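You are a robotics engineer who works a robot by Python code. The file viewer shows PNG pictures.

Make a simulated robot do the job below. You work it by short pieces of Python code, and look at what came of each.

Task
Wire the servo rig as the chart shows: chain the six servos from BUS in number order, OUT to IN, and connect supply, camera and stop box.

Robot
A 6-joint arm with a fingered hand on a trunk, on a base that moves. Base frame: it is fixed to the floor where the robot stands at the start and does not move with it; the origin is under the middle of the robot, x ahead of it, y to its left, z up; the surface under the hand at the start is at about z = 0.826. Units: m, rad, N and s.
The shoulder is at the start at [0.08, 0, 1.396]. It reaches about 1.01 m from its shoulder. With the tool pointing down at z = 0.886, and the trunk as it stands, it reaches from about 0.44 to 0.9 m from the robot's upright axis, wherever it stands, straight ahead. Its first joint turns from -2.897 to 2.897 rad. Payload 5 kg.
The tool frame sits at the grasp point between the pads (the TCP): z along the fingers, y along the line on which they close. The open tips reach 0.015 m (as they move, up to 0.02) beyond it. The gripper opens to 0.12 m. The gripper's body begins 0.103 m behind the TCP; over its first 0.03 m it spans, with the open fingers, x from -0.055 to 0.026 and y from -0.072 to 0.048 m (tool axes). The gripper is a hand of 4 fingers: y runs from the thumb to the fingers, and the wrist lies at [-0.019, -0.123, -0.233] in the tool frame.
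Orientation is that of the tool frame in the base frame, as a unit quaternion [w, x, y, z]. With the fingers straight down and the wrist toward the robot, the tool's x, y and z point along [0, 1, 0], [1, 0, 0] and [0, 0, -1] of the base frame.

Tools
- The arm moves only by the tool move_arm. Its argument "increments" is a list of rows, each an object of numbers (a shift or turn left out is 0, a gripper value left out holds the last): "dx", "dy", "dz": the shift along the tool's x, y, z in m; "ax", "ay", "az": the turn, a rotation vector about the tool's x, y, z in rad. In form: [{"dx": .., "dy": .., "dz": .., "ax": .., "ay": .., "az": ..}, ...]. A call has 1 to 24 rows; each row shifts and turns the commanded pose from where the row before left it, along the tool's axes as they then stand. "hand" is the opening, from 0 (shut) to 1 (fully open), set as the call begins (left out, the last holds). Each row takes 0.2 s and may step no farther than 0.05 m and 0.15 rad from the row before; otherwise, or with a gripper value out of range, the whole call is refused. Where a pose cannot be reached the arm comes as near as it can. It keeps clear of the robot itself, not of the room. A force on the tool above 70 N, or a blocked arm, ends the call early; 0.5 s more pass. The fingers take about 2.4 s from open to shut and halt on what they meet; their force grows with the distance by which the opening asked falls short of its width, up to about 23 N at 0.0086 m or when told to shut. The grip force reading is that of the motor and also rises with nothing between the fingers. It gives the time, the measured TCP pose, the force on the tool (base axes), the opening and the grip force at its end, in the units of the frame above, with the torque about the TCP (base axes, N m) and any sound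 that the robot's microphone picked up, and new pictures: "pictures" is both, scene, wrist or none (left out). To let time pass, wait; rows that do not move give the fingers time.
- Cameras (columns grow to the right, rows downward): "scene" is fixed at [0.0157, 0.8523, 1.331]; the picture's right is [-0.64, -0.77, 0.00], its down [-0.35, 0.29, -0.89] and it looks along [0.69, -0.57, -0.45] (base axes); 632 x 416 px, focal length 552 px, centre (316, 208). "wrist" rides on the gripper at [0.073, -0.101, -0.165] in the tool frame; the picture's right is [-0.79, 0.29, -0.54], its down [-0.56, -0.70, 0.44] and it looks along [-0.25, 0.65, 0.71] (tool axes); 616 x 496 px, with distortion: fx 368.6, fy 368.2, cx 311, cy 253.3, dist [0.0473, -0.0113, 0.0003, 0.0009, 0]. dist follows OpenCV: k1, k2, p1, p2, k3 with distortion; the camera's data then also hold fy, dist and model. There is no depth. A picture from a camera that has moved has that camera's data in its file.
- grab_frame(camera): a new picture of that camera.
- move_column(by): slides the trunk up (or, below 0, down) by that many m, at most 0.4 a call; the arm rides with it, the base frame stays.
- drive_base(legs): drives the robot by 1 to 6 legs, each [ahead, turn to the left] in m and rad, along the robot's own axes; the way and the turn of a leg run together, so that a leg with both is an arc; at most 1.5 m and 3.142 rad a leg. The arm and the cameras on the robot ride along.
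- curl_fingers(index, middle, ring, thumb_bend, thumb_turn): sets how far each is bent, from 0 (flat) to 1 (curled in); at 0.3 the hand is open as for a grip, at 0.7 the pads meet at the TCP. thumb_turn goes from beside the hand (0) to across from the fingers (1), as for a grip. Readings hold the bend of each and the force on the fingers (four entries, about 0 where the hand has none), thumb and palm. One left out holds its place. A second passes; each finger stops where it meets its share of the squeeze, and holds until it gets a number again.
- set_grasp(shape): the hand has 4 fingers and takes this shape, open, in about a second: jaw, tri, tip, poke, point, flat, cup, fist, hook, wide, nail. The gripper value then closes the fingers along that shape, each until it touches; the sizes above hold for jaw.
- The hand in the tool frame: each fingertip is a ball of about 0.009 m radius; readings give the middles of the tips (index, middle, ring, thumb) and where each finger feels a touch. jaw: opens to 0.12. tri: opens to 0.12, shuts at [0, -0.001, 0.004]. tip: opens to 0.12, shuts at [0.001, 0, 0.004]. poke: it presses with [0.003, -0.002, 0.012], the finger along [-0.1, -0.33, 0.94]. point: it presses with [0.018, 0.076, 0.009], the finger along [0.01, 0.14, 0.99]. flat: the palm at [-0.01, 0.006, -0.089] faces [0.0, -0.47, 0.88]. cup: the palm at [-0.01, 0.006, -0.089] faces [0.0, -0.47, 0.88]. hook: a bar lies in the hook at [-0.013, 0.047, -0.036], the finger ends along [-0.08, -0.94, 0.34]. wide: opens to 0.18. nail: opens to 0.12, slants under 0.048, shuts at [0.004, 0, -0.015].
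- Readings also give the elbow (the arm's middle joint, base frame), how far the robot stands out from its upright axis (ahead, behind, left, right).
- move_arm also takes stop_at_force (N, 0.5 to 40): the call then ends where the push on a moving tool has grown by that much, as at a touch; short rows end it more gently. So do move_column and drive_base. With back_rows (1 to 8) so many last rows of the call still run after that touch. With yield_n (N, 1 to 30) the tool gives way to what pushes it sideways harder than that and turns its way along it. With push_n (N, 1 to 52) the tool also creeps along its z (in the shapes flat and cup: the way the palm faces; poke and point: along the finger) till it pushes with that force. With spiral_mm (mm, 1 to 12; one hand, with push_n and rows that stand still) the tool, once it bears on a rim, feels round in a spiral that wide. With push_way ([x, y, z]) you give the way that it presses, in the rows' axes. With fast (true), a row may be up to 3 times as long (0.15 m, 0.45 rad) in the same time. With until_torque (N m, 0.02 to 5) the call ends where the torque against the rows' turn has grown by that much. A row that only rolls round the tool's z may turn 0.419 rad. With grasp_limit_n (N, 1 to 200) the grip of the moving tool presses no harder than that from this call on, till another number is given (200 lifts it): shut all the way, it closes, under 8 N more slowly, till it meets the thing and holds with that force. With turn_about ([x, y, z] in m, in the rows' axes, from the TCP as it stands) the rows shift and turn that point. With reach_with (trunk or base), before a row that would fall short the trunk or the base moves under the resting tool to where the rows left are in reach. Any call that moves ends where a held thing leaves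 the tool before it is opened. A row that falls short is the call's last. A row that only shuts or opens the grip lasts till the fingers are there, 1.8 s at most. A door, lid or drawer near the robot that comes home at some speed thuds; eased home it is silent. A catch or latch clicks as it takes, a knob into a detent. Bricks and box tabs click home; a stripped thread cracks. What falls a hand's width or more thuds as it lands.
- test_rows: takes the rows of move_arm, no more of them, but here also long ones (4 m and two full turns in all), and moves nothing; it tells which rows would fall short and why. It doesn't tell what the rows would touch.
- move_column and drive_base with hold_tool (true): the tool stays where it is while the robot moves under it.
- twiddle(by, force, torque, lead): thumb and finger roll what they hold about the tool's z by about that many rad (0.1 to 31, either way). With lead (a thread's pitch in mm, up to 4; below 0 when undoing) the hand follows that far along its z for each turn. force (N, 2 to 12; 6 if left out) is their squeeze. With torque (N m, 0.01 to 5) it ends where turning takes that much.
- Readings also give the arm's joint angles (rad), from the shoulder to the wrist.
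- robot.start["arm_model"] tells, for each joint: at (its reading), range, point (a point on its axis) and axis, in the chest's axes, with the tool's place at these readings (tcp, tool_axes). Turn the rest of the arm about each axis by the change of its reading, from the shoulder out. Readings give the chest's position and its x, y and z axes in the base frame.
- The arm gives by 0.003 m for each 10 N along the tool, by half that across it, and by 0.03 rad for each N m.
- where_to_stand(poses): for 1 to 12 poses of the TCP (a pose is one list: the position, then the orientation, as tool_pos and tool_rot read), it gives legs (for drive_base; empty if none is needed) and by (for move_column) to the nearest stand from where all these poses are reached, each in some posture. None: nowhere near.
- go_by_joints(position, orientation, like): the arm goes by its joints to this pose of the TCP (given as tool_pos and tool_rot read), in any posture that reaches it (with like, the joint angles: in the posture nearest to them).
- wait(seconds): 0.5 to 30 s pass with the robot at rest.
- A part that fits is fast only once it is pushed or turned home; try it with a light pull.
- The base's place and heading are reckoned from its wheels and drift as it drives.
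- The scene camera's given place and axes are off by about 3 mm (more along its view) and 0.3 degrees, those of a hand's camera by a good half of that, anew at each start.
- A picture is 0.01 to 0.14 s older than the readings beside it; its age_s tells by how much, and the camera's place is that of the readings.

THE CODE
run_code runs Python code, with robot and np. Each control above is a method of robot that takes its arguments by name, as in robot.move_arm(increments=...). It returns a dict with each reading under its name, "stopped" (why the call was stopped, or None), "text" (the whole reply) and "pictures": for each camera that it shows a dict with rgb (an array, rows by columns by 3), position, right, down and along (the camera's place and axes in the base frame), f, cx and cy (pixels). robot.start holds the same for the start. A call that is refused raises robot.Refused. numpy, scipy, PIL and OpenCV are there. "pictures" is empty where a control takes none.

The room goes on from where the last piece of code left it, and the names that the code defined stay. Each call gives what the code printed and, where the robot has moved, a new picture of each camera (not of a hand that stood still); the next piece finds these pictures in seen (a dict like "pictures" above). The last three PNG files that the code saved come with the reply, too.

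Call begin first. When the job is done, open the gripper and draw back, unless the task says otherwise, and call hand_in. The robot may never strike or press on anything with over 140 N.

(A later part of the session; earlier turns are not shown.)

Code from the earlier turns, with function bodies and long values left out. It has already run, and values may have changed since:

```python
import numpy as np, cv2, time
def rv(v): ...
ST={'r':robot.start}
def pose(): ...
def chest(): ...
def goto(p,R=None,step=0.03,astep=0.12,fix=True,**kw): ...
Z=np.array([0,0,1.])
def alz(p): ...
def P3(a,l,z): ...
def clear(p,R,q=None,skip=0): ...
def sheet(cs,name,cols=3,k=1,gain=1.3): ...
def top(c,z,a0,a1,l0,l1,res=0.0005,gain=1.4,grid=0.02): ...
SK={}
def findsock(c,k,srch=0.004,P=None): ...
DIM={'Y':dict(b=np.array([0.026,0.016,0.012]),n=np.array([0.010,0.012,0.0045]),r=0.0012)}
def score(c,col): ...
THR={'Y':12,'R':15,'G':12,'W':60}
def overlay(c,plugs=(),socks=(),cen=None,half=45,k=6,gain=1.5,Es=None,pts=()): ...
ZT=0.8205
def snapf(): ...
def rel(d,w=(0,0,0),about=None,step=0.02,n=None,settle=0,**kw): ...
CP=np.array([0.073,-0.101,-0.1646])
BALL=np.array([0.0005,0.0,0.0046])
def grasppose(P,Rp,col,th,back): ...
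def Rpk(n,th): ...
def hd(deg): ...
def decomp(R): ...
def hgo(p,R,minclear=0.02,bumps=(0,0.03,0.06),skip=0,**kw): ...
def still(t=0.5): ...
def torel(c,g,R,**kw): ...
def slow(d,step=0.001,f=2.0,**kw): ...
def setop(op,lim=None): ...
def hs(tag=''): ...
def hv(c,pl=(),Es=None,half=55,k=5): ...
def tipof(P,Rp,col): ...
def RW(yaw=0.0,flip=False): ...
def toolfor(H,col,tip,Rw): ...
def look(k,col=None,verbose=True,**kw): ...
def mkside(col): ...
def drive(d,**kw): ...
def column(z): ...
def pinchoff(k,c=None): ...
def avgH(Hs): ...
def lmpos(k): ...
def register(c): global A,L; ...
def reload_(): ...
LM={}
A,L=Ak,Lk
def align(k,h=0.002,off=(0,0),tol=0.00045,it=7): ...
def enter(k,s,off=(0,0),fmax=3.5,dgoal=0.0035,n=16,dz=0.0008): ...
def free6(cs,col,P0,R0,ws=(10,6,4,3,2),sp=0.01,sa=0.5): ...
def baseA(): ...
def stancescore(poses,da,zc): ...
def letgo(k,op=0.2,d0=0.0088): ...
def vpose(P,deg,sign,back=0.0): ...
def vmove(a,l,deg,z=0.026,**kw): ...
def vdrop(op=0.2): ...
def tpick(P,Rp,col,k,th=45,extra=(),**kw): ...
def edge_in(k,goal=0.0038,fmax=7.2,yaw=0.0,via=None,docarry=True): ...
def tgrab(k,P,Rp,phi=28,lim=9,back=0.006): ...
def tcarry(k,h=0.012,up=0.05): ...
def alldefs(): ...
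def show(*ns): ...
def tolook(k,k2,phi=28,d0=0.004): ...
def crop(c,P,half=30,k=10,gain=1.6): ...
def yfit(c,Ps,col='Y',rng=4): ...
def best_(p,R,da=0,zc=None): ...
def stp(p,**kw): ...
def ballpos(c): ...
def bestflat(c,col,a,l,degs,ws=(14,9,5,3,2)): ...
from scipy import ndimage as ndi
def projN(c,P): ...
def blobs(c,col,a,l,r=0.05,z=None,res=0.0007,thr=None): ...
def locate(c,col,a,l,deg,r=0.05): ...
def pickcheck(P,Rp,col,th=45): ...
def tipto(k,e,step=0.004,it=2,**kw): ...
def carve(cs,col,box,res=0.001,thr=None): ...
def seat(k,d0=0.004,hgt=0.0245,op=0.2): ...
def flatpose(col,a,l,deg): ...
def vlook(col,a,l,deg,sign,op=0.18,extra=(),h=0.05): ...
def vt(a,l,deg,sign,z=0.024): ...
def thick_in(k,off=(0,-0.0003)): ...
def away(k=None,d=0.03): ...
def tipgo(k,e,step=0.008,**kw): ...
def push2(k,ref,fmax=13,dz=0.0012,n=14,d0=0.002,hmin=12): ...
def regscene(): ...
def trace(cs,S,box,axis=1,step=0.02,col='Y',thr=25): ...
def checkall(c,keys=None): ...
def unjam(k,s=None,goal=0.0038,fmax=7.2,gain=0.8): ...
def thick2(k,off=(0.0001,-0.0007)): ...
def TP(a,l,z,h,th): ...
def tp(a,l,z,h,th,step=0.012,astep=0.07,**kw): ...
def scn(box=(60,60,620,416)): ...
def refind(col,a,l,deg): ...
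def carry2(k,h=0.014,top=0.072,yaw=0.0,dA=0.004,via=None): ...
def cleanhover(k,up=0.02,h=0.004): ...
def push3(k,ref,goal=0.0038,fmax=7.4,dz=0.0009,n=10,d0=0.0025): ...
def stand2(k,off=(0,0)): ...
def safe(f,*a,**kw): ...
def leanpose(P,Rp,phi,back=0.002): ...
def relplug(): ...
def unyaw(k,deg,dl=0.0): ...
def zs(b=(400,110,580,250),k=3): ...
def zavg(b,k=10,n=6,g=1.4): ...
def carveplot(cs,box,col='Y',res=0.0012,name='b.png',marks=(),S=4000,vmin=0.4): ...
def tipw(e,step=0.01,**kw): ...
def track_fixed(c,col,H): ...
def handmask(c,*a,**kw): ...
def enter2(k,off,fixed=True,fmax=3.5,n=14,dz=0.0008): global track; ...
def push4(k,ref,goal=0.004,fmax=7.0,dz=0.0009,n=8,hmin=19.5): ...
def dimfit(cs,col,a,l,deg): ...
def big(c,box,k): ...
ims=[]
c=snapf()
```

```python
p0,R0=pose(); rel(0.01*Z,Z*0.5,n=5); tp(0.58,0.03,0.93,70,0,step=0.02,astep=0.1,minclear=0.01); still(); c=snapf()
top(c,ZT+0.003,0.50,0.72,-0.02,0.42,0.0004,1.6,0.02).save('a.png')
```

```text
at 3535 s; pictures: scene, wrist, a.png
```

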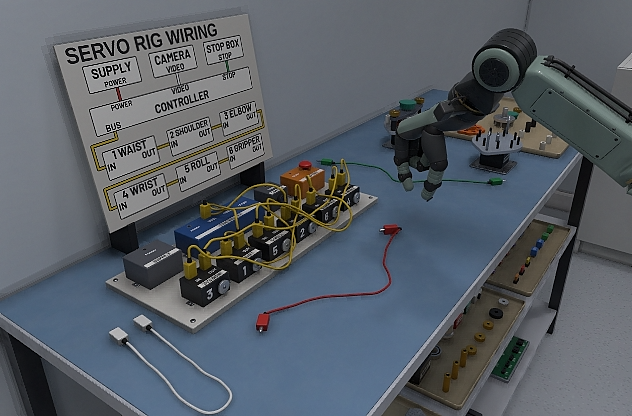

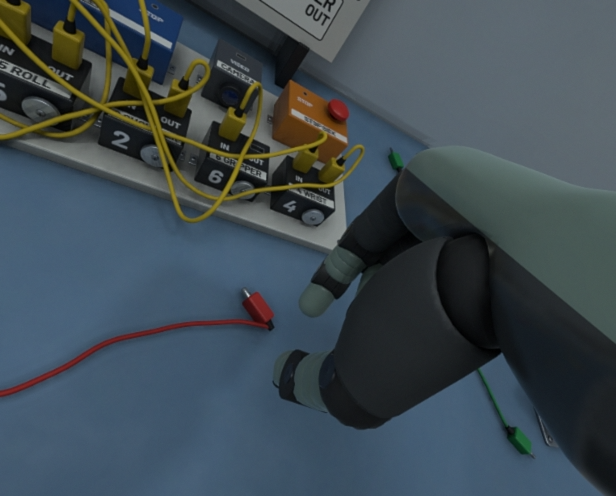

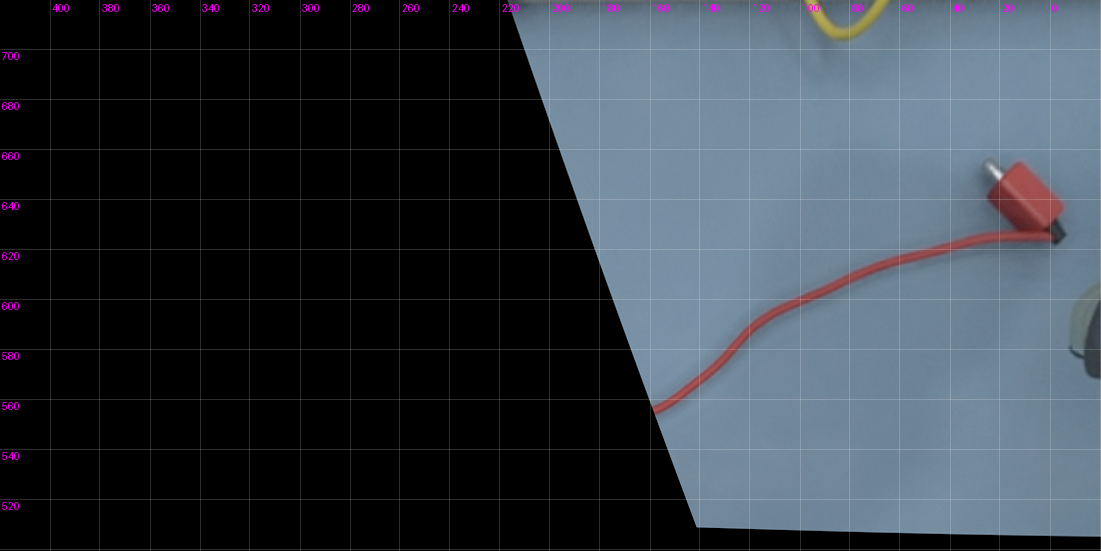

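```python
def cablept(c,col,a,l,r=0.012,z=ZT+0.002):
    res=0.0004; g=np.stack(np.meshgrid(np.arange(a-r,a+r,res),np.arange(l-r,l+r,res),indexing='ij'),-1).reshape(-1,2); g=g[np.hypot(g[:,0]-a,g[:,1]-l)<r]
    uv=projN(c,g[:,:1]*A+g[:,1:]*L+z*Z); m=ndi.map_coordinates(score(c,col),[uv[:,1],uv[:,0]],order=1)>THR[col]*1.2
    q=g[m]; w,v=np.linalg.eigh(np.cov(q.T)); return q.mean(0),np.degrees(np.arctan2(v[1,1],v[0,1]))%180,len(q)
def cpinch(col,a,l,deg,lim=6,op=0.1):
    setop(op); tp(a-0.02*np.cos(np.radians(deg)),l-0.02*np.sin(np.radians(deg)),0.875,deg,0,step=0.015,astep=0.1); still(); c=snapf()
    m,d,n=cablept(c,col,a,l); d=deg+((d-deg+90)%180-90); print(m.round(4),round(d),n); g,R=TP(m[0],m[1],ZT+0.0098,d,0)
    torel(c,g+0.02*Z,R,settle=1); c=snapf(); torel(c,g+0.005*Z,R,settle=1,stop_at_force=3); im=hv(snapf(),half=60,k=4)
    slow(-0.009*Z,0.001,2); rel(-0.001*Z,settle=1); hs('press'); setop(0,lim); still(1.5); rel(0.004*Z,step=0.002); rel(0.012*Z,step=0.004); hs('held')
    return [im,hv(snapf(),half=60,k=4)]
ims=cpinch('R',0.612,0.07,108); sheet(ims,'a.png')
```

```text
[0.6119 0.0699] 110 561
STOPPED: stopped in row 8: the force on the tool changed by as much as was asked; th
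press z 0.8362 F [ 0.1 -0.3  2.1] ff [2.3, 0.0, 0.1, 0.0] w 0.0114 tips [0.0017, 0.0142, 0.0049] [0.0, -0.0156, 0.0031] ['touch: [[0.0053, 0.0171, 0.0161], -, -, -]']
held z 0.8503 F [ 0.2 -0.2  0.2] ff [0.0, 0.0, 0.0, 0.0] w 0.0 tips [0.003, 0.0062, 0.0054] [0.0, -0.0079, 0.0034] []
at 3549 s; pictures: scene, wrist, a.png
```

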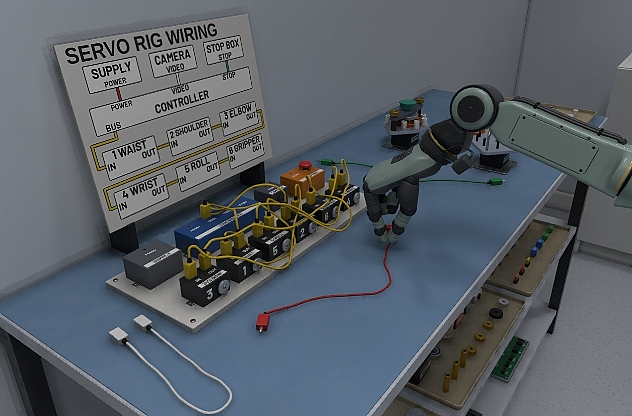

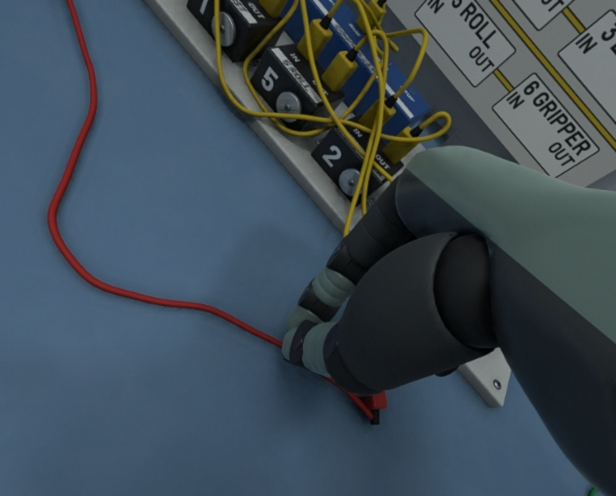

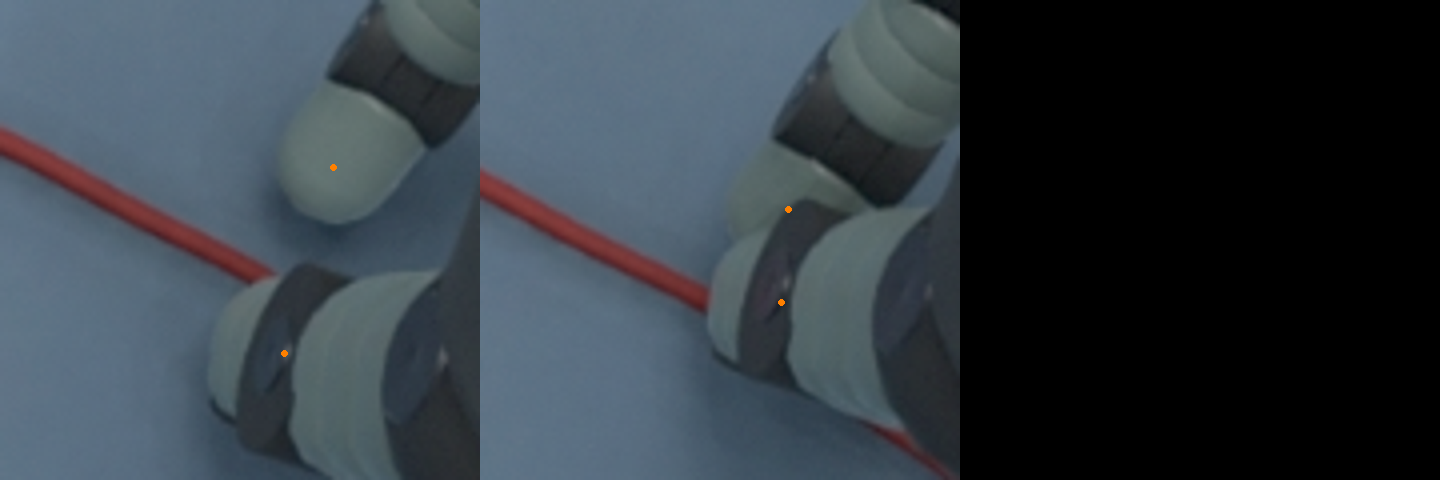

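```python
setop(0.18); rel(0.03*Z,step=0.012); mkside('R'); mkside('G'); cs=[]
for w in [(0.605,-0.02,0.885,40,15),(0.64,-0.04,0.885,100,0)]:
    tp(*w,step=0.02,astep=0.1); still(); cs.append(snapf())
res=[]
for roll in (0,30,60,90,120,150):
    P,Rp=flatpose('R',0.64,0.009,42); Rp=Rp@rv([np.radians(roll),0,0])
    P,Rp,info=free6(cs,'R',P,Rp,ws=(10,6,4,3,2)); res.append((info['n']*info['inl'],P,Rp)); print(roll,info['txt'])
_,P,Rp=max(res,key=lambda r:r[0]); sheet([overlay(c,[(P,Rp,'R')],half=50,k=6) for c in cs],'a.png')
```

```text
0 centre [633.1  13.3 834.9] n [ 0.75  0.54 -0.37] t [0.04 0.53 0.85] pts 122 med 0.28 inl 0.85
30 centre [635.1  12.3 830.8] n [0.71 0.7  0.  ] t [ 0.54 -0.54  0.64] pts 117 med 0.23 inl 0.68
60 centre [635.3  12.3 830.7] n [0.7  0.72 0.04] t [ 0.53 -0.55  0.65] pts 123 med 0.23 inl 0.72
90 centre [634.8  12.3 829.7] n [ 0.73  0.68 -0.06] t [ 0.68 -0.73  0.02] pts 124 med 0.42 inl 0.78
120 centre [634.8  12.3 829.6] n [ 0.73  0.68 -0.06] t [ 0.68 -0.73  0.02] pts 122 med 0.44 inl 0.77
150 centre [634.6  12.7 830.9] n [ 0.73  0.67 -0.12] t [ 0.11 -0.29 -0.95] pts 125 med 0.18 inl 0.87
at 3558 s; pictures: scene, wrist, a.png
```

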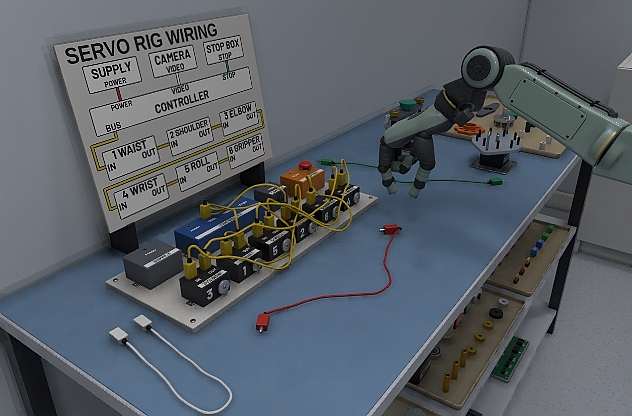

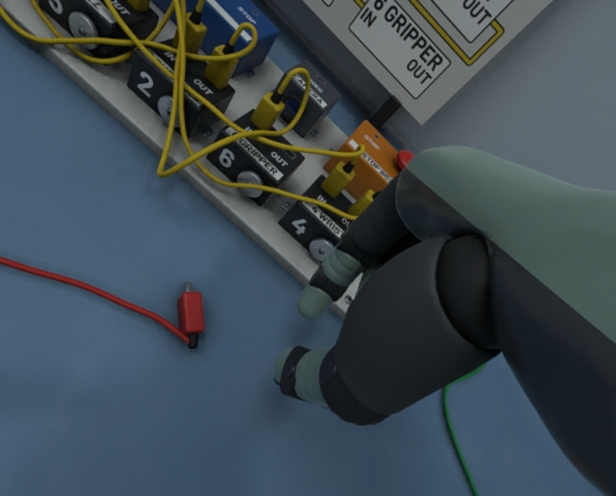

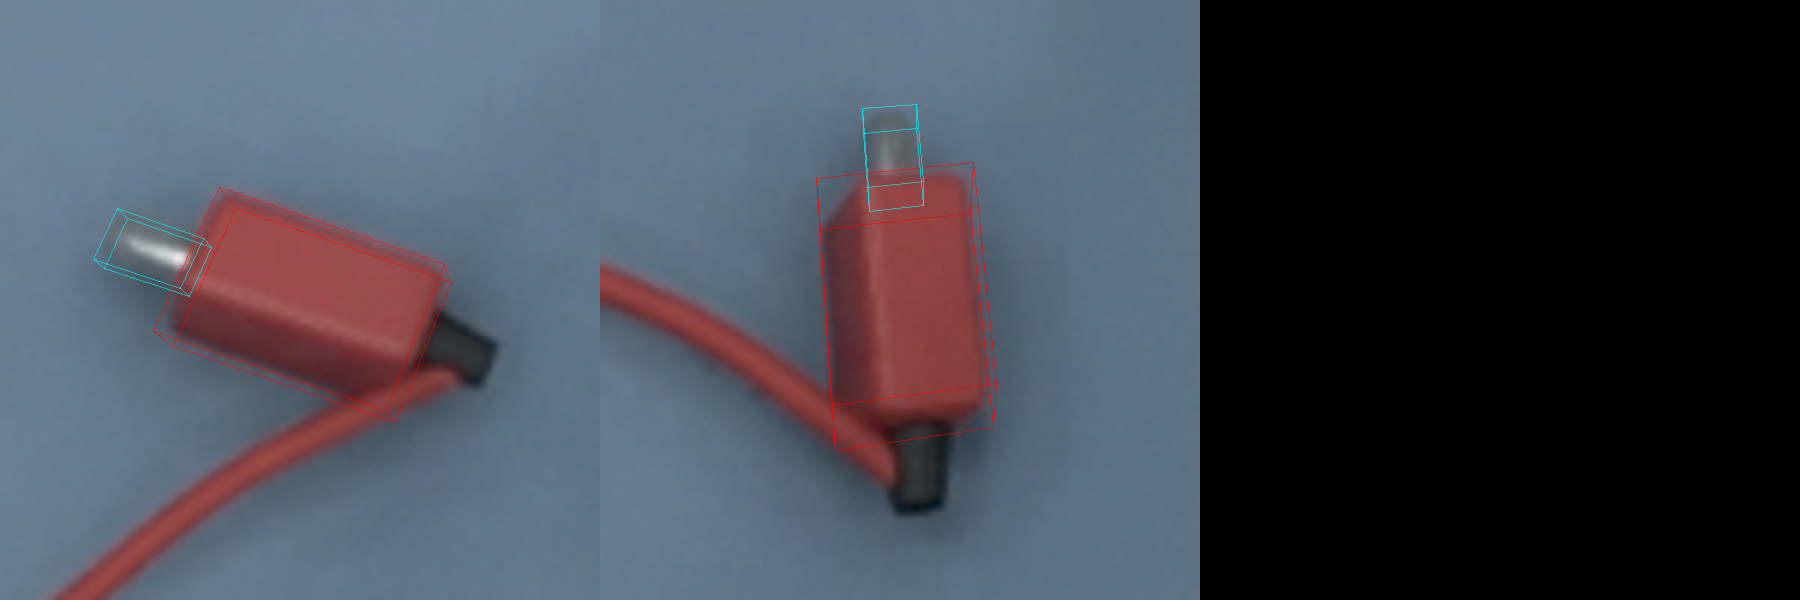

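```python
print(DIM['Rs']); bR,pR=dimfit(cs,'Rs',0.635,0.012,43)
sheet([overlay(c,[(*p,'Rs')],half=50,k=6) for c,p in zip(cs,pR)],'a.png')
for kk,h in (('POWER',90),('POWER',110),('POWER',135),('POWER',180),('SUP',90),('SUP',110),('SUP',135),('SUP',180)):
    R=Rpk(hd(h),-np.radians(45)); p=SK[kk][1]+0.02*Z-R@BALL
    print(kk,h,[round(float(stancescore([(p,R),(p+0.07*Z,R)],aa-baseA(),zc)),2) for aa,zc in ((0,1.42),(0,1.32),(0.05,1.42),(0.05,1.32),(0.11,1.45),(0.11,1.38),(0.11,1.31))],clear(p,R,None,2))
```

```text
{'b': array([0.025 , 0.0118, 0.0154]), 'n': array([0.0095, 0.0055, 0.0055]), 'r': 0.0012}
found A 0.6360 L 0.0118 z 0.8280 deg 44.3 58 0.27 0.97
found A 0.6353 L 0.0125 z 0.8279 deg 43.9 61 0.24 0.95
Rs [25.08 11.22 15.84] [0.14 0.13 0.33]
POWER 90 [-0.11, -0.08, -0.08, -0.05, -0.05, -0.02, 0.06] (0.0287646590809631, (1, 5))
POWER 110 [-0.06, -0.03, -0.03, 0.41, 0.22, 0.67, 0.63] (0.030424267205741554, (4, 6))
POWER 135 [-0.02, 0.62, 0.62, 0.68, 0.86, 0.79, 0.29] (0.030424267205741554, (4, 6))
POWER 180 [-0.0, 0.69, 0.72, 0.6, 0.95, 0.7, 0.21] (0.030424267205741554, (4, 6))
SUP 90 [-0.15, -0.13, -0.12, -0.09, -0.09, -0.07, -0.06] (0.030303024327083258, (1, 5))
SUP 110 [-0.1, -0.07, -0.07, -0.04, -0.05, -0.02, 0.32] (0.030449538480446972, (4, 6))
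SUP 135 [-0.07, -0.02, -0.02, 0.59, 0.45, 0.78, 0.61] (0.030449538480446972, (4, 6))
SUP 180 [-0.05, 0.41, 0.45, 0.82, 0.77, 0.87, 0.37] (0.030449538480446972, (4, 6))
at 3558 s; pictures: a.png
```

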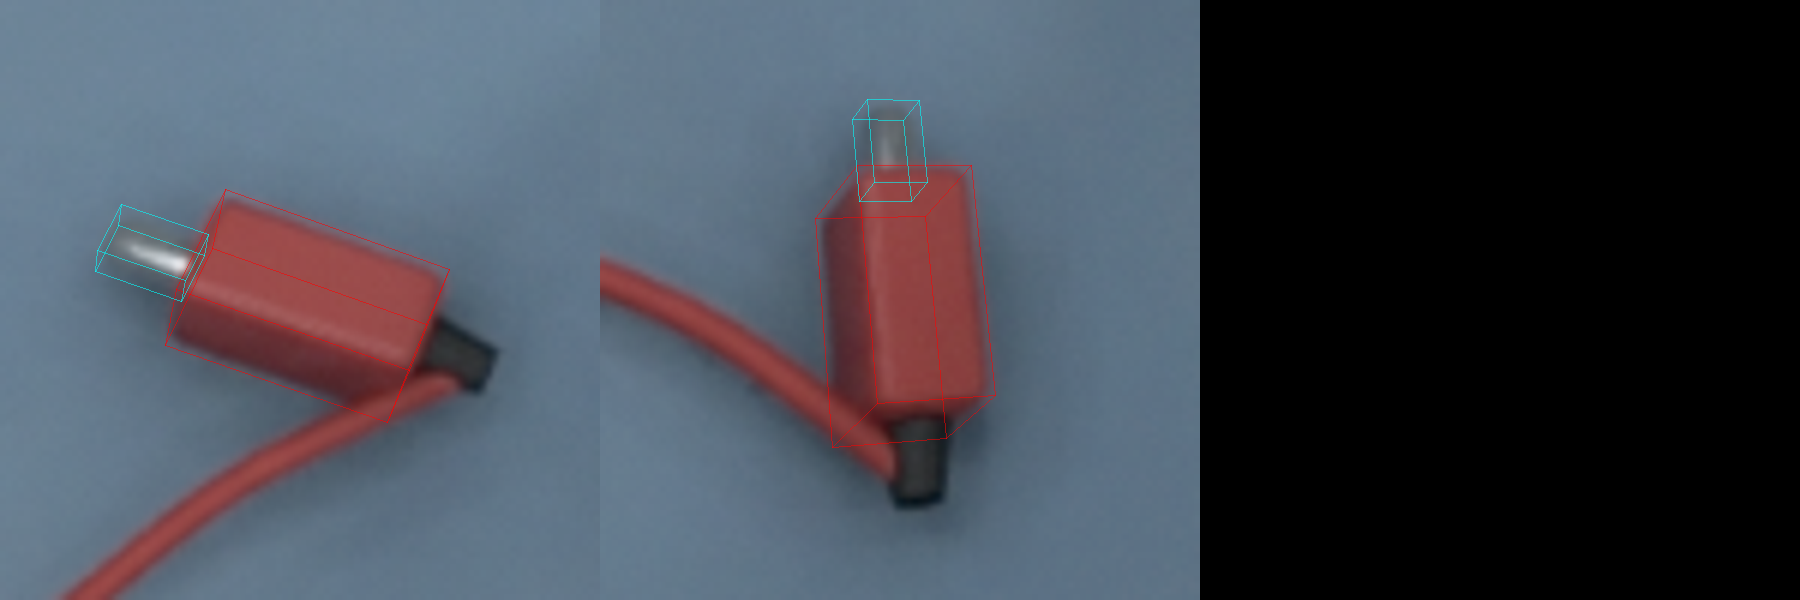

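```python
DIM['R']['b']=np.array([0.025,0.0152,0.0115]); mkside('R')
P,Rp=pR[0]; ST['centred']=False; ST['heard']=[]
Ri=Rpk(hd(115),-np.radians(45)); pk=SK['POWER'][1]+0.03*Z
g,R,n=grasppose(P,Rp,'Rs',np.radians(45),0.002)
print([(aa,zc,round(float(stancescore([(g,R),(g-0.045*n+0.075*Z,R)],aa-baseA(),zc)),2),round(float(stancescore([(pk,Ri)],aa-baseA(),zc)),2)) for aa,zc in ((0,1.44),(0.05,1.44),(0.11,1.45),(0.11,1.38))],clear(g,R,None,6))
ims=tpick(P,Rp,'Rs',None,back=0.002,op=0.16); ST['tether']=True; sheet(ims,'a.png')
```

```text
[(0, 1.44, -0.02, -0.06), (0.05, 1.44, -0.09, -0.02), (0.11, 1.45, -0.3, 0.52), (0.11, 1.38, -0.33, 0.81)] (0.03051894295625958, (0, 6))
stance: now -0.04 -> 0.45  drive -0.125 chest 1.54
base [-0.115, -0.0298, 0.278]
chest z 1.5386 [0.147, 0.529, 0.0, 0.913, 0.253, -0.838, -0.426]
pre A 0.6368 L 0.0147 z 0.8281 deg 44.4 58 0.07 0.97
STOPPED: stopped in row 8: the force on the tool changed by as much as was asked; th
press z 0.8342 F [-0.6 -0.6  2.4] ff [0.1, 0.0, 0.1, 0.0] w 0.0191 tips [0.0013, 0.0181, 0.0045] [-0.0002, -0.0194, 0.0021] []
held z 0.8568 F [0.1 0.5 0.2] ff [9.0, 0.0, 0.0, 9.1] w 0.0 tips [0.0021, 0.0102, 0.0066] [0.0008, -0.0165, 0.0033] ['touch: [[0.0006, 0.0039, 0.0051], -, -, [0.0015, -0.0087, 0.0046]]']
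in hand: centre [-0.2 -3.3  9.5] pitch 45.6 w [-0.124 -0.987 -0.106] pinch at(n,w,t) [-2.2  0.   4.4] n=25 med 0.06 inl 1.00
at 3581 s; pictures: scene, wrist, a.png
```

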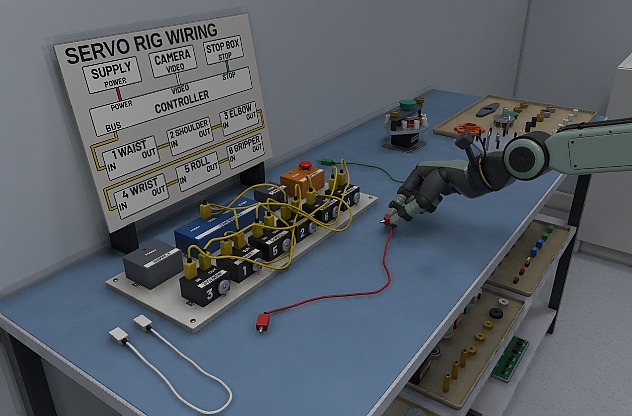

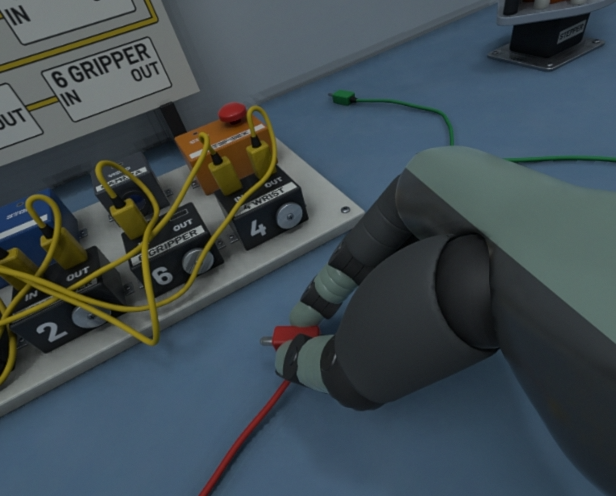

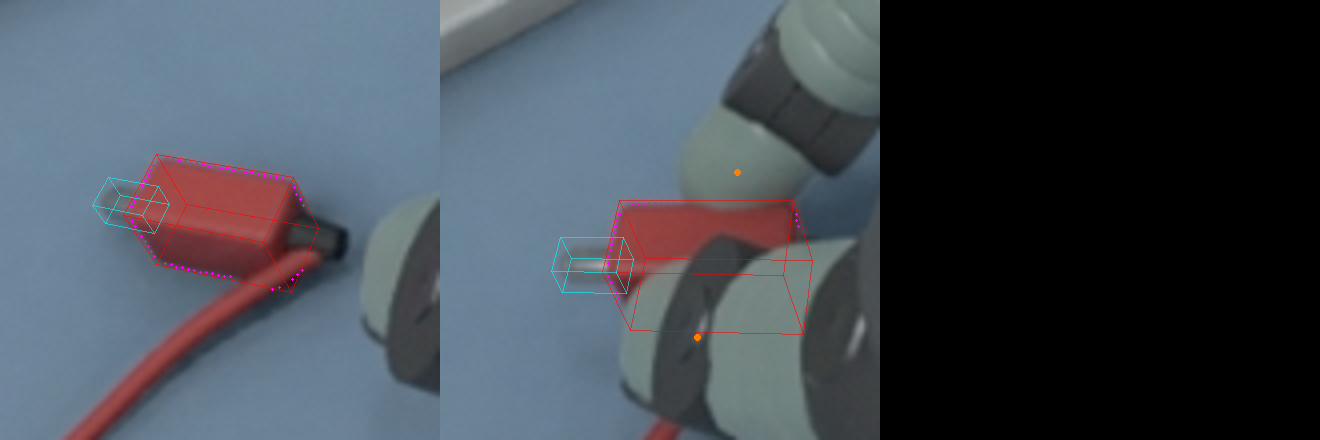

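```python
k='POWER'; ST['Rw']=RW(np.radians(115-180)); ims=[]
tp(0.65,0.06,0.93,60,25); tp(0.68,0.17,0.99,95,-5); drive(0.0-baseA(),hold_tool=True); column(1.45)
tp(0.74,0.28,1.01,115,-35); drive(0.11-baseA(),hold_tool=True); column(1.39); ims.append(zavg((180,130,400,350),3,2))
p,R=toolfor(ST['H'],'Rs',SK[k][1]+0.085*Z,ST['Rw']); print(decomp(R),stancescore([(p,R),(p-0.09*Z,R)],0,chest()[0][2]))
hgo(p,R,step=0.012,bumps=(0,)); still(); register(snapf())
p,R=toolfor(ST['H'],'Rs',SK[k][1]+0.03*Z,ST['Rw']); goto(p,R,step=0.008,stop_at_force=2.5); still()
o=look(k,sp=0.1,np_=4); ST['H']=o['H']; hs('over'); sheet(ims+[o['im']],'a.png')
```

```text
base [0.0015, 0.0012, 0.289]
chest z 1.4529 [-0.318, 0.384, 0.0, 1.717, -0.215, -1.477, 0.159]
base [0.1023, 0.0269, 0.295]
chest z 1.3942 [-0.698, 0.468, 0.0, 1.735, -0.649, -1.587, -0.161]
(np.float64(114.15554474299901), np.float64(-0.7811513798757733), array([-0.1161,  0.0067,  0.1143])) 0.8026144936844783
POWER tip-socket (A,L,Z) [ 1.02  0.1  31.64] tilt [-1.2 -1.  -2.6] | socks 0 sd None | in hand: centre [-0.5 -3.4  9. ] pitch 47.1 w [-0.089 -0.987 -0.131] pinch at(n,w,t) [-1.8 -0.   4.1] n=24 med 0.05 inl 0.88
over z 0.9344 F [-0.3  0.6  0.1] ff [9.1, 0.0, 0.1, 8.9] w 0.0 tips [0.0021, 0.0102, 0.0066] [0.0008, -0.0165, 0.0033] ['touch: [[0.0009, 0.0032, 0.0054], -, -, [0.0013, -0.0095, 0.0058]]']
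at 3609 s; pictures: scene, wrist, a.png
```

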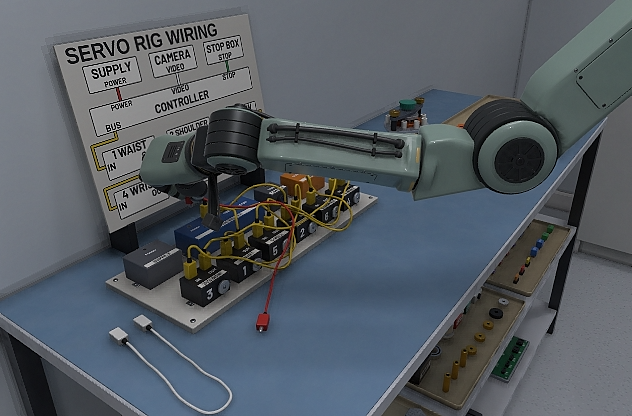

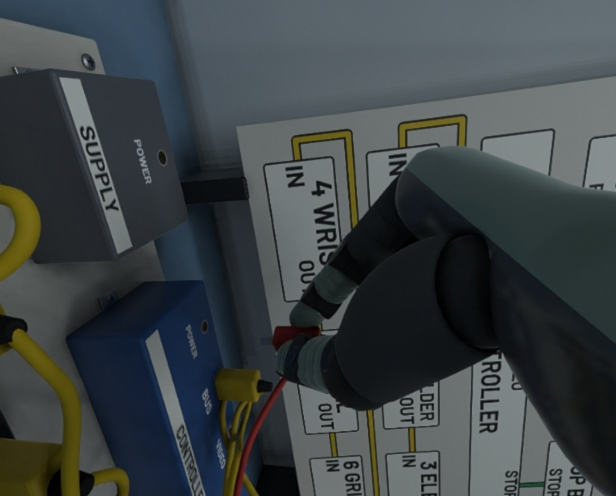

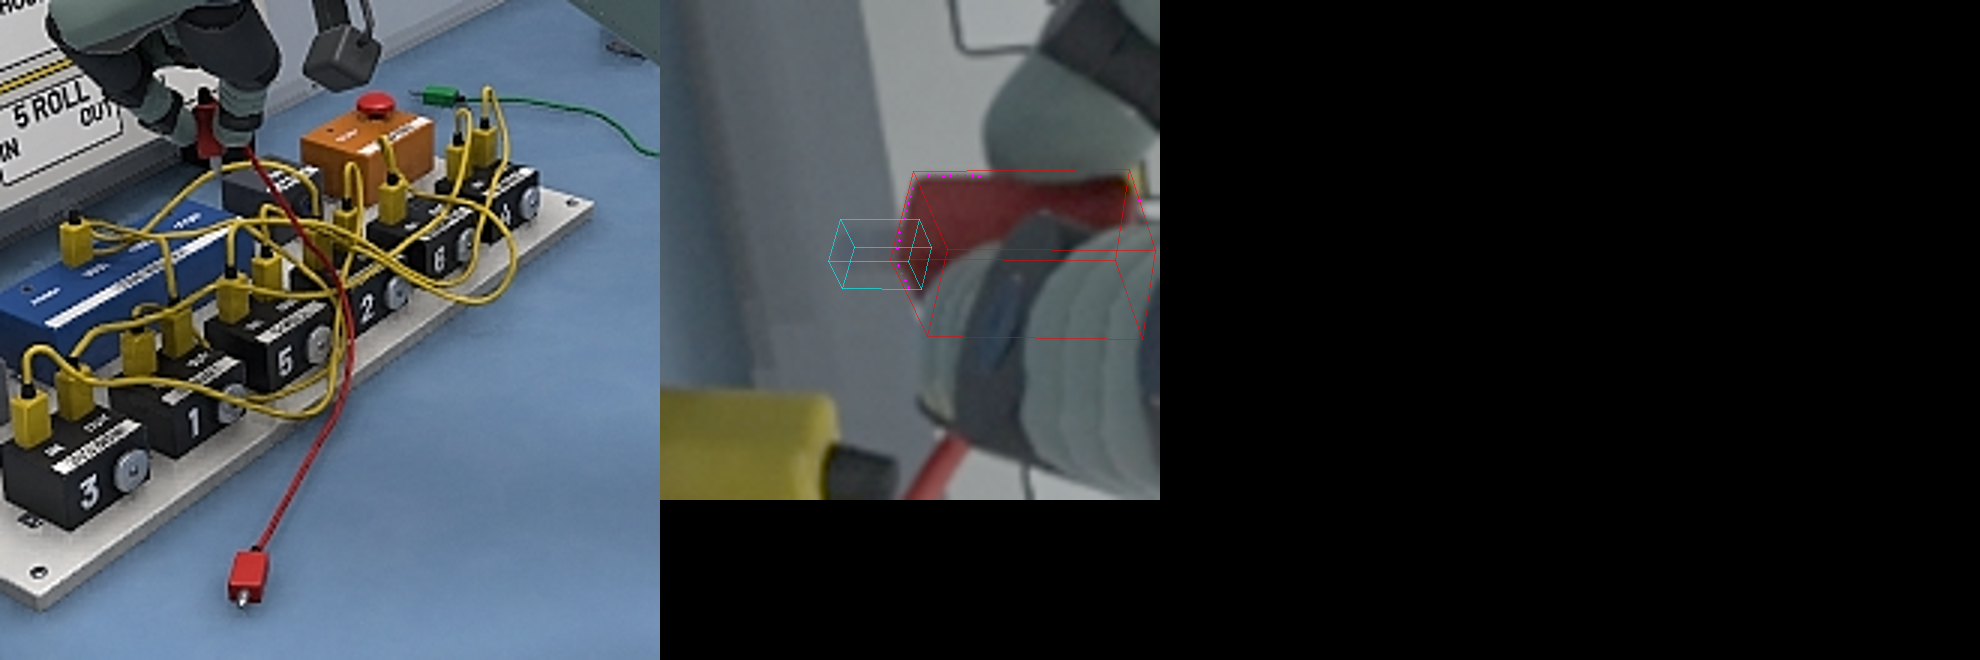

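```python
c=snapf(); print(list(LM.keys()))
im=overlay(c,[],['POWER','SUP','VIDEO'],cen=(180,250),half=170,k=3,gain=1.8,pts=[lmpos(q) for q in LM if np.dot(lmpos(q)-c['position'],c['along'])>0.05]); im.save('a.png')
for kk in ('POWER','SUP'): print(kk,findsock(c,kk,0.015))
show('findsock'); show('findlm'); show('addlm'); show('drive')
```

```text
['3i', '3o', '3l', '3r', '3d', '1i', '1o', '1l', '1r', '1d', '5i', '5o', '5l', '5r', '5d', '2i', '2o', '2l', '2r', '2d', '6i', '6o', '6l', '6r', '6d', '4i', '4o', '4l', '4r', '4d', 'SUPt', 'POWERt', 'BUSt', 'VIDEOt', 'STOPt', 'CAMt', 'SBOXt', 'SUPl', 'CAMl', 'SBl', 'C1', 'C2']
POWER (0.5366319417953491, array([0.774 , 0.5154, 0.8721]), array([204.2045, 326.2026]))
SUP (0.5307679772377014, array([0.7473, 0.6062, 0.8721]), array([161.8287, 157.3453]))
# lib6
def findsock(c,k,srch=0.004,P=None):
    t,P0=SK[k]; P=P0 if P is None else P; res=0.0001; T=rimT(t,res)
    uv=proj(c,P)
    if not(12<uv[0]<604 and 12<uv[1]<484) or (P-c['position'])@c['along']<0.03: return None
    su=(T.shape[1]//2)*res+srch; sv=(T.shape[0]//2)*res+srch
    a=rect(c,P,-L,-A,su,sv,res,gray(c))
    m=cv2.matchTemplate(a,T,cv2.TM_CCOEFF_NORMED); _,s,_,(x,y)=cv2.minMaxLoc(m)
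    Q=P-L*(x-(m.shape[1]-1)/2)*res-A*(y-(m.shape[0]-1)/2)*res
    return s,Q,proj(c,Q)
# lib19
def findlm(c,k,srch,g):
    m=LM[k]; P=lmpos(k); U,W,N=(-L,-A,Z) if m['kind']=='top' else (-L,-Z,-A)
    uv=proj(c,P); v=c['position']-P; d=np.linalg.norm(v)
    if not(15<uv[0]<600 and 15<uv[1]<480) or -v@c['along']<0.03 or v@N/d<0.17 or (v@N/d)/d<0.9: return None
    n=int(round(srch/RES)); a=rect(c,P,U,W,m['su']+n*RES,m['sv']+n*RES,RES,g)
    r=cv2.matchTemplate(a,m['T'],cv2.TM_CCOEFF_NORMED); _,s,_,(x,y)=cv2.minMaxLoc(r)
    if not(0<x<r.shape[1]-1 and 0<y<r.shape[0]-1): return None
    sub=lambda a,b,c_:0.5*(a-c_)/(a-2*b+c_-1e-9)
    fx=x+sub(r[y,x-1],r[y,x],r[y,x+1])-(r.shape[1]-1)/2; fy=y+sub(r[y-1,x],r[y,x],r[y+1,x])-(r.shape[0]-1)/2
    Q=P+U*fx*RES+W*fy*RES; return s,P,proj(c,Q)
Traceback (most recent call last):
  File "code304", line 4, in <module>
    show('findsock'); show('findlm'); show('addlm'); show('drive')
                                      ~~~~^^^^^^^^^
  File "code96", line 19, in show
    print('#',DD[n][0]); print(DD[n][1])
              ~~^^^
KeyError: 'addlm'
at 3612 s; pictures: a.png
```

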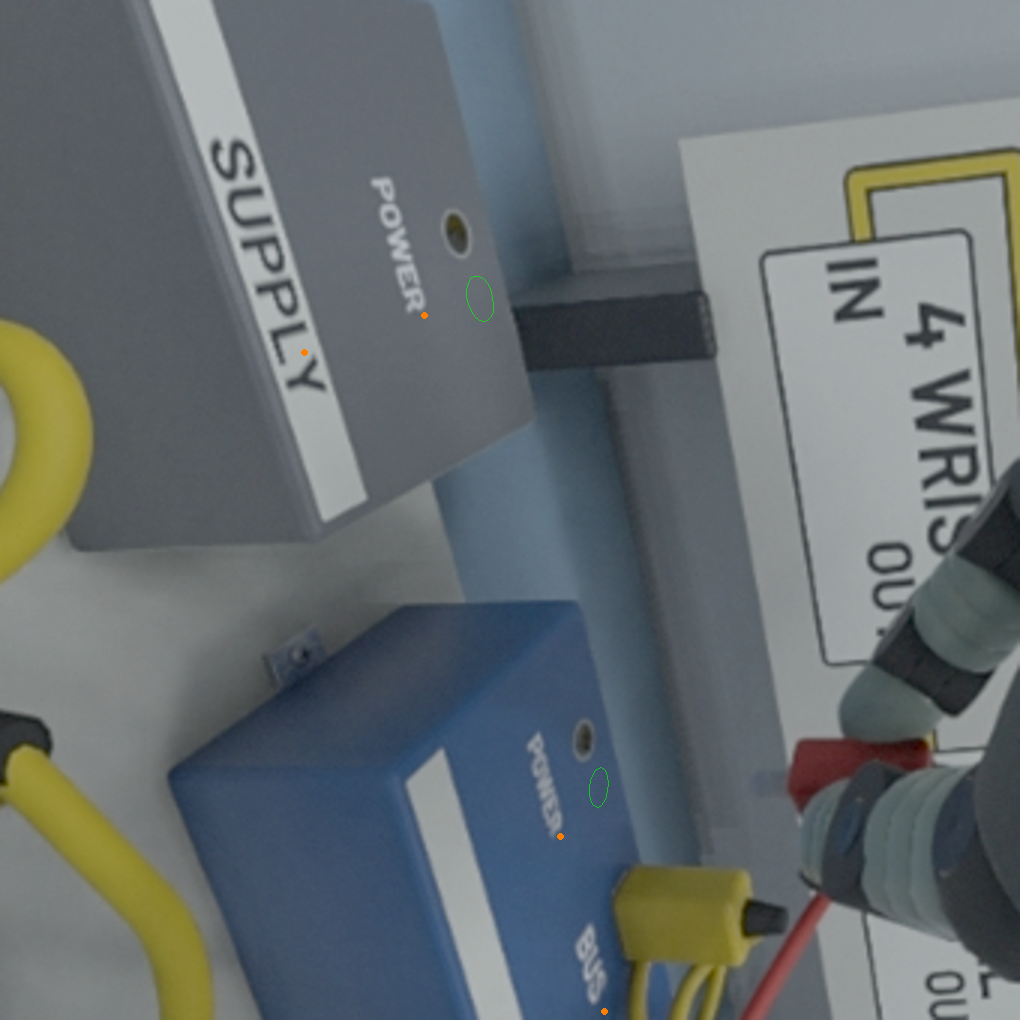

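```python
d=np.mean([findsock(c,kk,0.015)[1]-SK[kk][1] for kk in ('POWER','SUP')],0); print(alz(d)*1000)
for kk in SK: SK[kk][1]=SK[kk][1]+d*[1,1,0]
li=register(snapf()); li=register(snapf()); print(li['err'])
o=look(k,sp=0.1,np_=4); ST['H']=o['H']
overlay(o['c'],[(o['P'],o['Rp'],'Rs')],['POWER','SUP'],cen=(220,260),half=130,k=4,gain=1.8).save('a.png')
```

```text
[-1.55 11.05  0.  ]
loc [-1.2  0.3  0.5] rot [-0.3  0.1 -9.2] sd [0.15 0.07 0.12] n 6 med err 0.06 max 0.10
loc [0.  0.  0.5] rot [-0.4  0.  -0.1] sd [0.15 0.07 0.12] n 6 med err 0.06 max 0.10
{'SUPt': np.float64(0.1), 'POWERt': np.float64(0.06), 'BUSt': np.float64(0.06), 'VIDEOt': np.float64(0.05), 'SUPl': np.float64(0.07), 'C1': np.float64(0.05)}
POWER tip-socket (A,L,Z) [  1.68 -10.92  32.05] tilt [-1.4 -1.1 -2.3] | socks 7 sd [0.14 0.07 0.11] | in hand: centre [-0.6 -3.3  9.3] pitch 47.3 w [-0.091 -0.988 -0.126] pinch at(n,w,t) [-2.  -0.   4.4] n=24 med 0.05 inl 0.88
at 3614 s; pictures: scene, wrist, a.png
```

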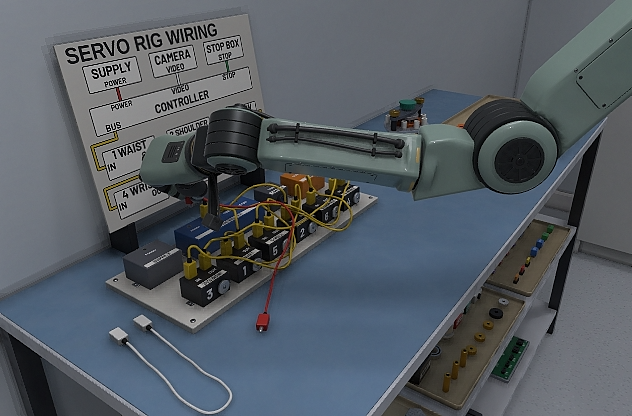

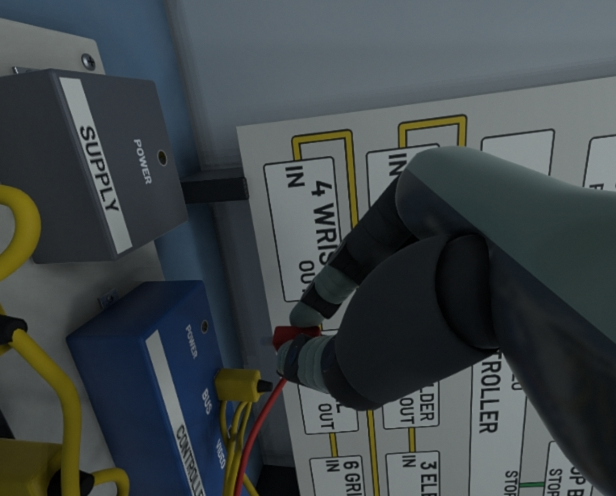

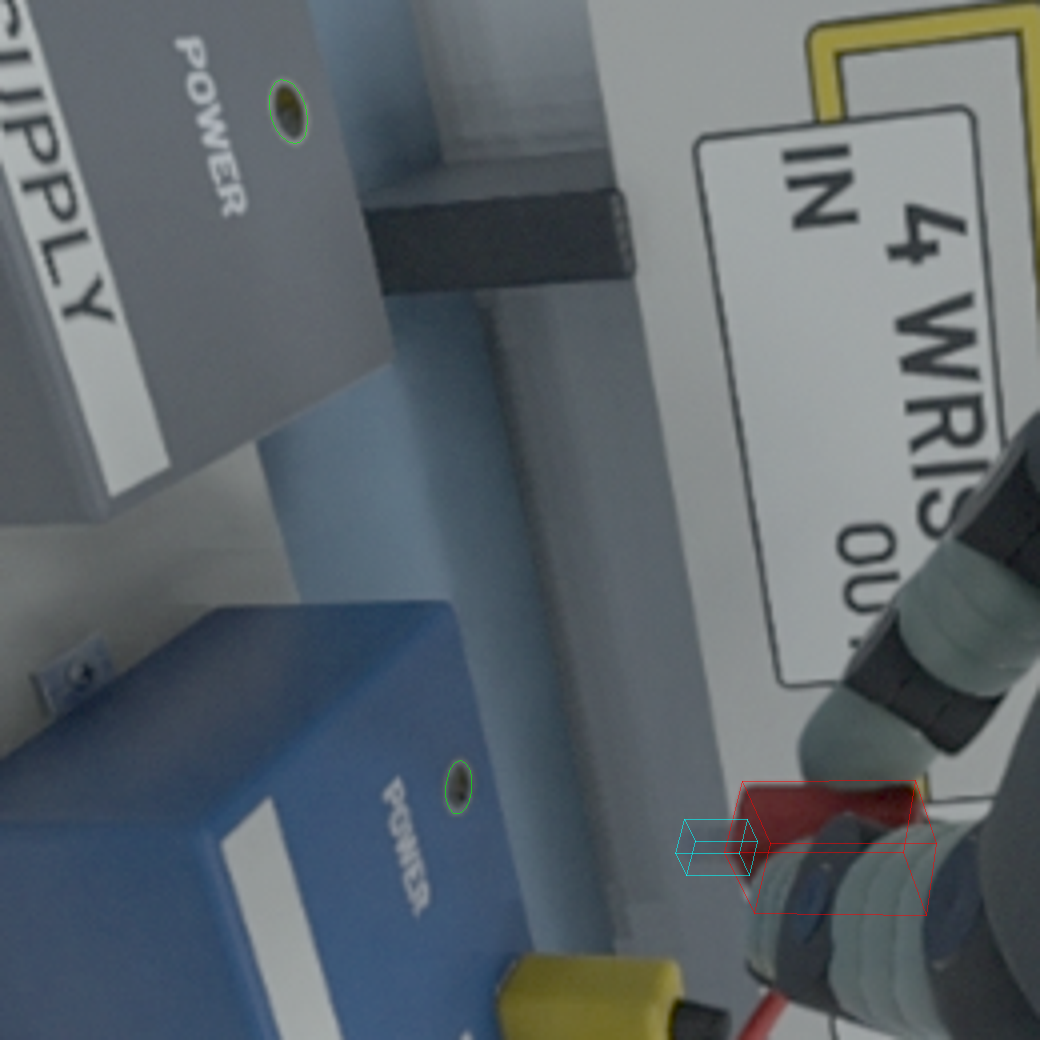

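```python
print('cam now',alz(o['c']['position']).round(3))
p,R=toolfor(ST['H'],'Rs',SK[k][1]+0.012*Z,ST['Rw']); print('cam then',alz(p+R@CP).round(3),'seated',alz(p+R@CP-0.0215*Z).round(3))
torel(o['c'],p,R,step=0.005,settle=2,stop_at_force=2.5); o=look(k,sp=0.1,np_=4); ST['H']=o['H']; print(alz(still()).round(1))
sheet([o['im'],crop(o['c'],tipof(o['P'],o['Rp'],'Rs'),32,10,2.4),zavg((170,170,270,270),6,3,1.6)],'a.png')
```

```text
cam now [0.722 0.38  0.981]
cam then [0.717 0.382 0.968] seated [0.717 0.382 0.946]
POWER tip-socket (A,L,Z) [ 1.03 -1.3  10.94] tilt [-2.   0.2  0.8] | socks 8 sd [0.15 0.06 0.1 ] | in hand: centre [-0.4 -3.   8.9] pitch 48.9 w [-0.113 -0.985 -0.127] pinch at(n,w,t) [-1.9 -0.   3.6] n=22 med 0.07 inl 1.00
[ 0.3  0.5 -0.1]
at 3617 s; pictures: scene, wrist, a.png
```

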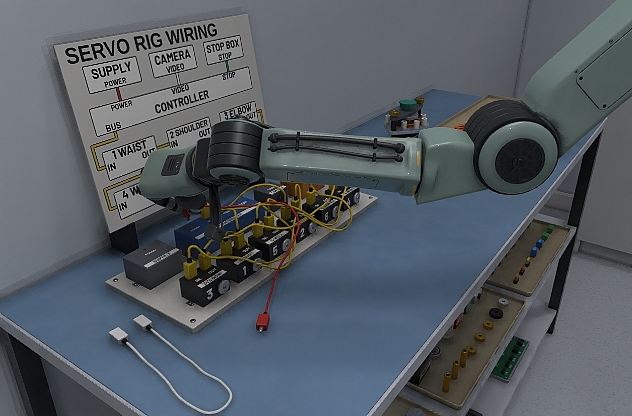

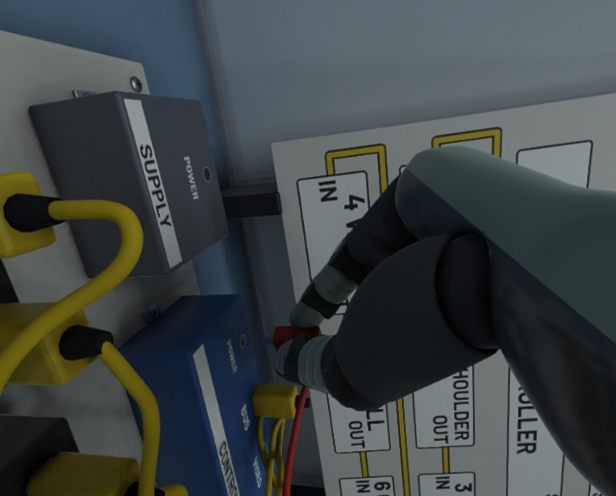

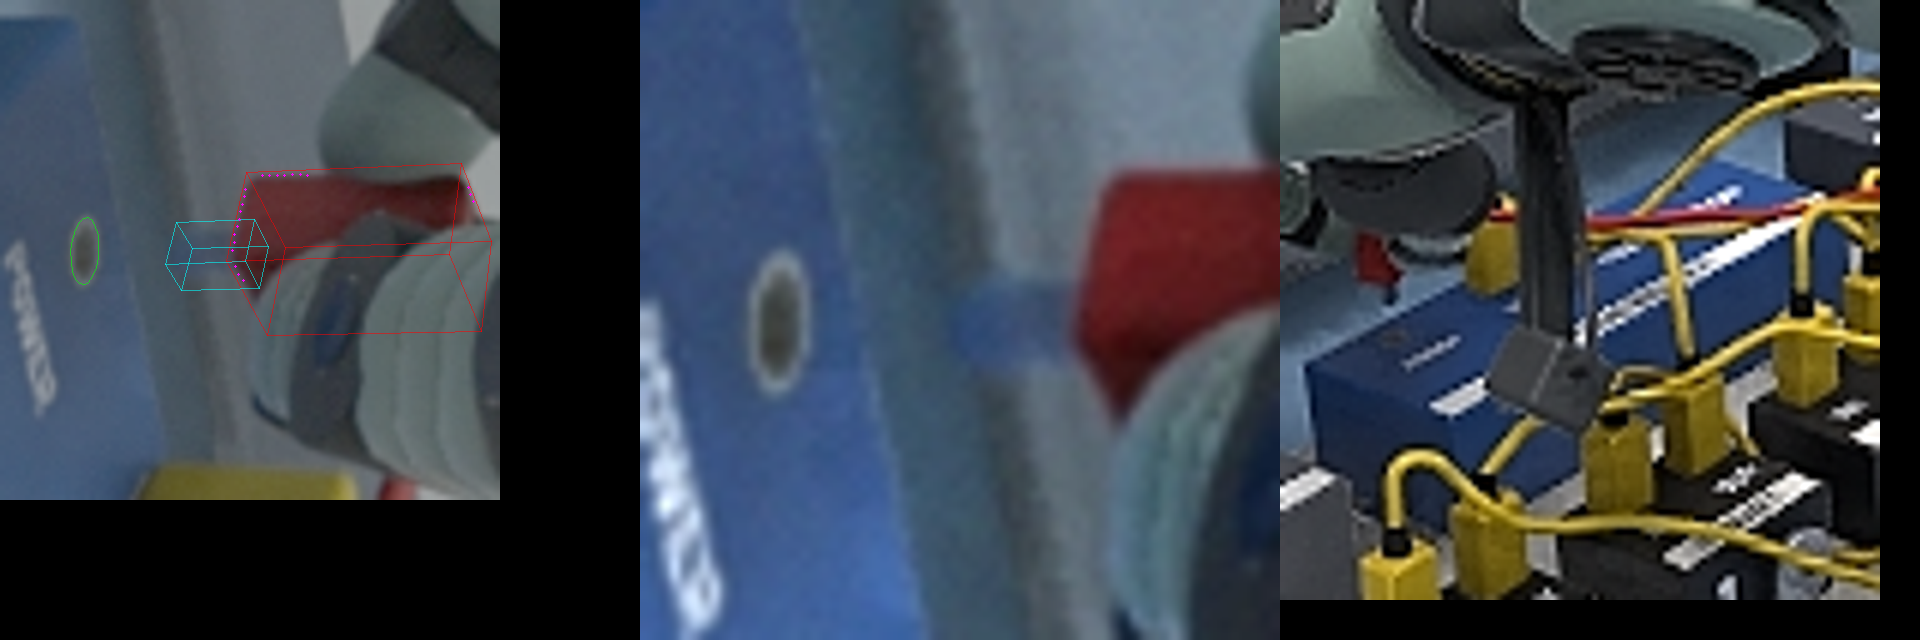

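```python
ST['heard']=[]; Hs=[ST['H']]
p,R=toolfor(ST['H'],'Rs',SK[k][1]+0.005*Z,ST['Rw']); torel(o['c'],p,R,step=0.004,settle=2,stop_at_force=2.5)
for i in range(2): o=look(k,sp=0.06,np_=3); Hs.append(o['H'])
ST['H']=avgH(Hs); s=align(k,off=(0,0)); im0=crop(s['c'],SK[k][1]+0.005*Z,22,12,2.6)
s=enter(k,s,off=(0,0),dgoal=0.004); pinch(3,True); print(pinchoff(k)[0].round(1))
sheet([im0,s['im'],crop(s['c'],SK[k][1]+0.005*Z,22,12,2.6)],'a.png')
```

```text
POWER tip-socket (A,L,Z) [-0.56 -0.13  4.85] tilt [ 0.  -0.7 -1. ] | socks 8 sd [0.15 0.06 0.1 ] | in hand: centre [-0.6 -2.9  9.2] pitch 49.0 w [-0.094 -0.987 -0.131] pinch at(n,w,t) [-1.9 -0.   3.8] n=21 med 0.07 inl 1.00
POWER tip-socket (A,L,Z) [-0.55 -0.26  4.76] tilt [-0.3 -0.3 -0.3] | socks 8 sd [0.15 0.06 0.1 ] | in hand: centre [-0.6 -2.8  9.3] pitch 49.2 w [-0.11  -0.986 -0.129] pinch at(n,w,t) [-1.9 -0.   3.8] n=21 med 0.07 inl 1.00
enter: in steps 11 tip [ 0.1  0.  -2.5] F [-0.7 -0.1  3.8]
[-1.3  4.1 21.2]
at 3642 s; pictures: scene, wrist, a.png
```

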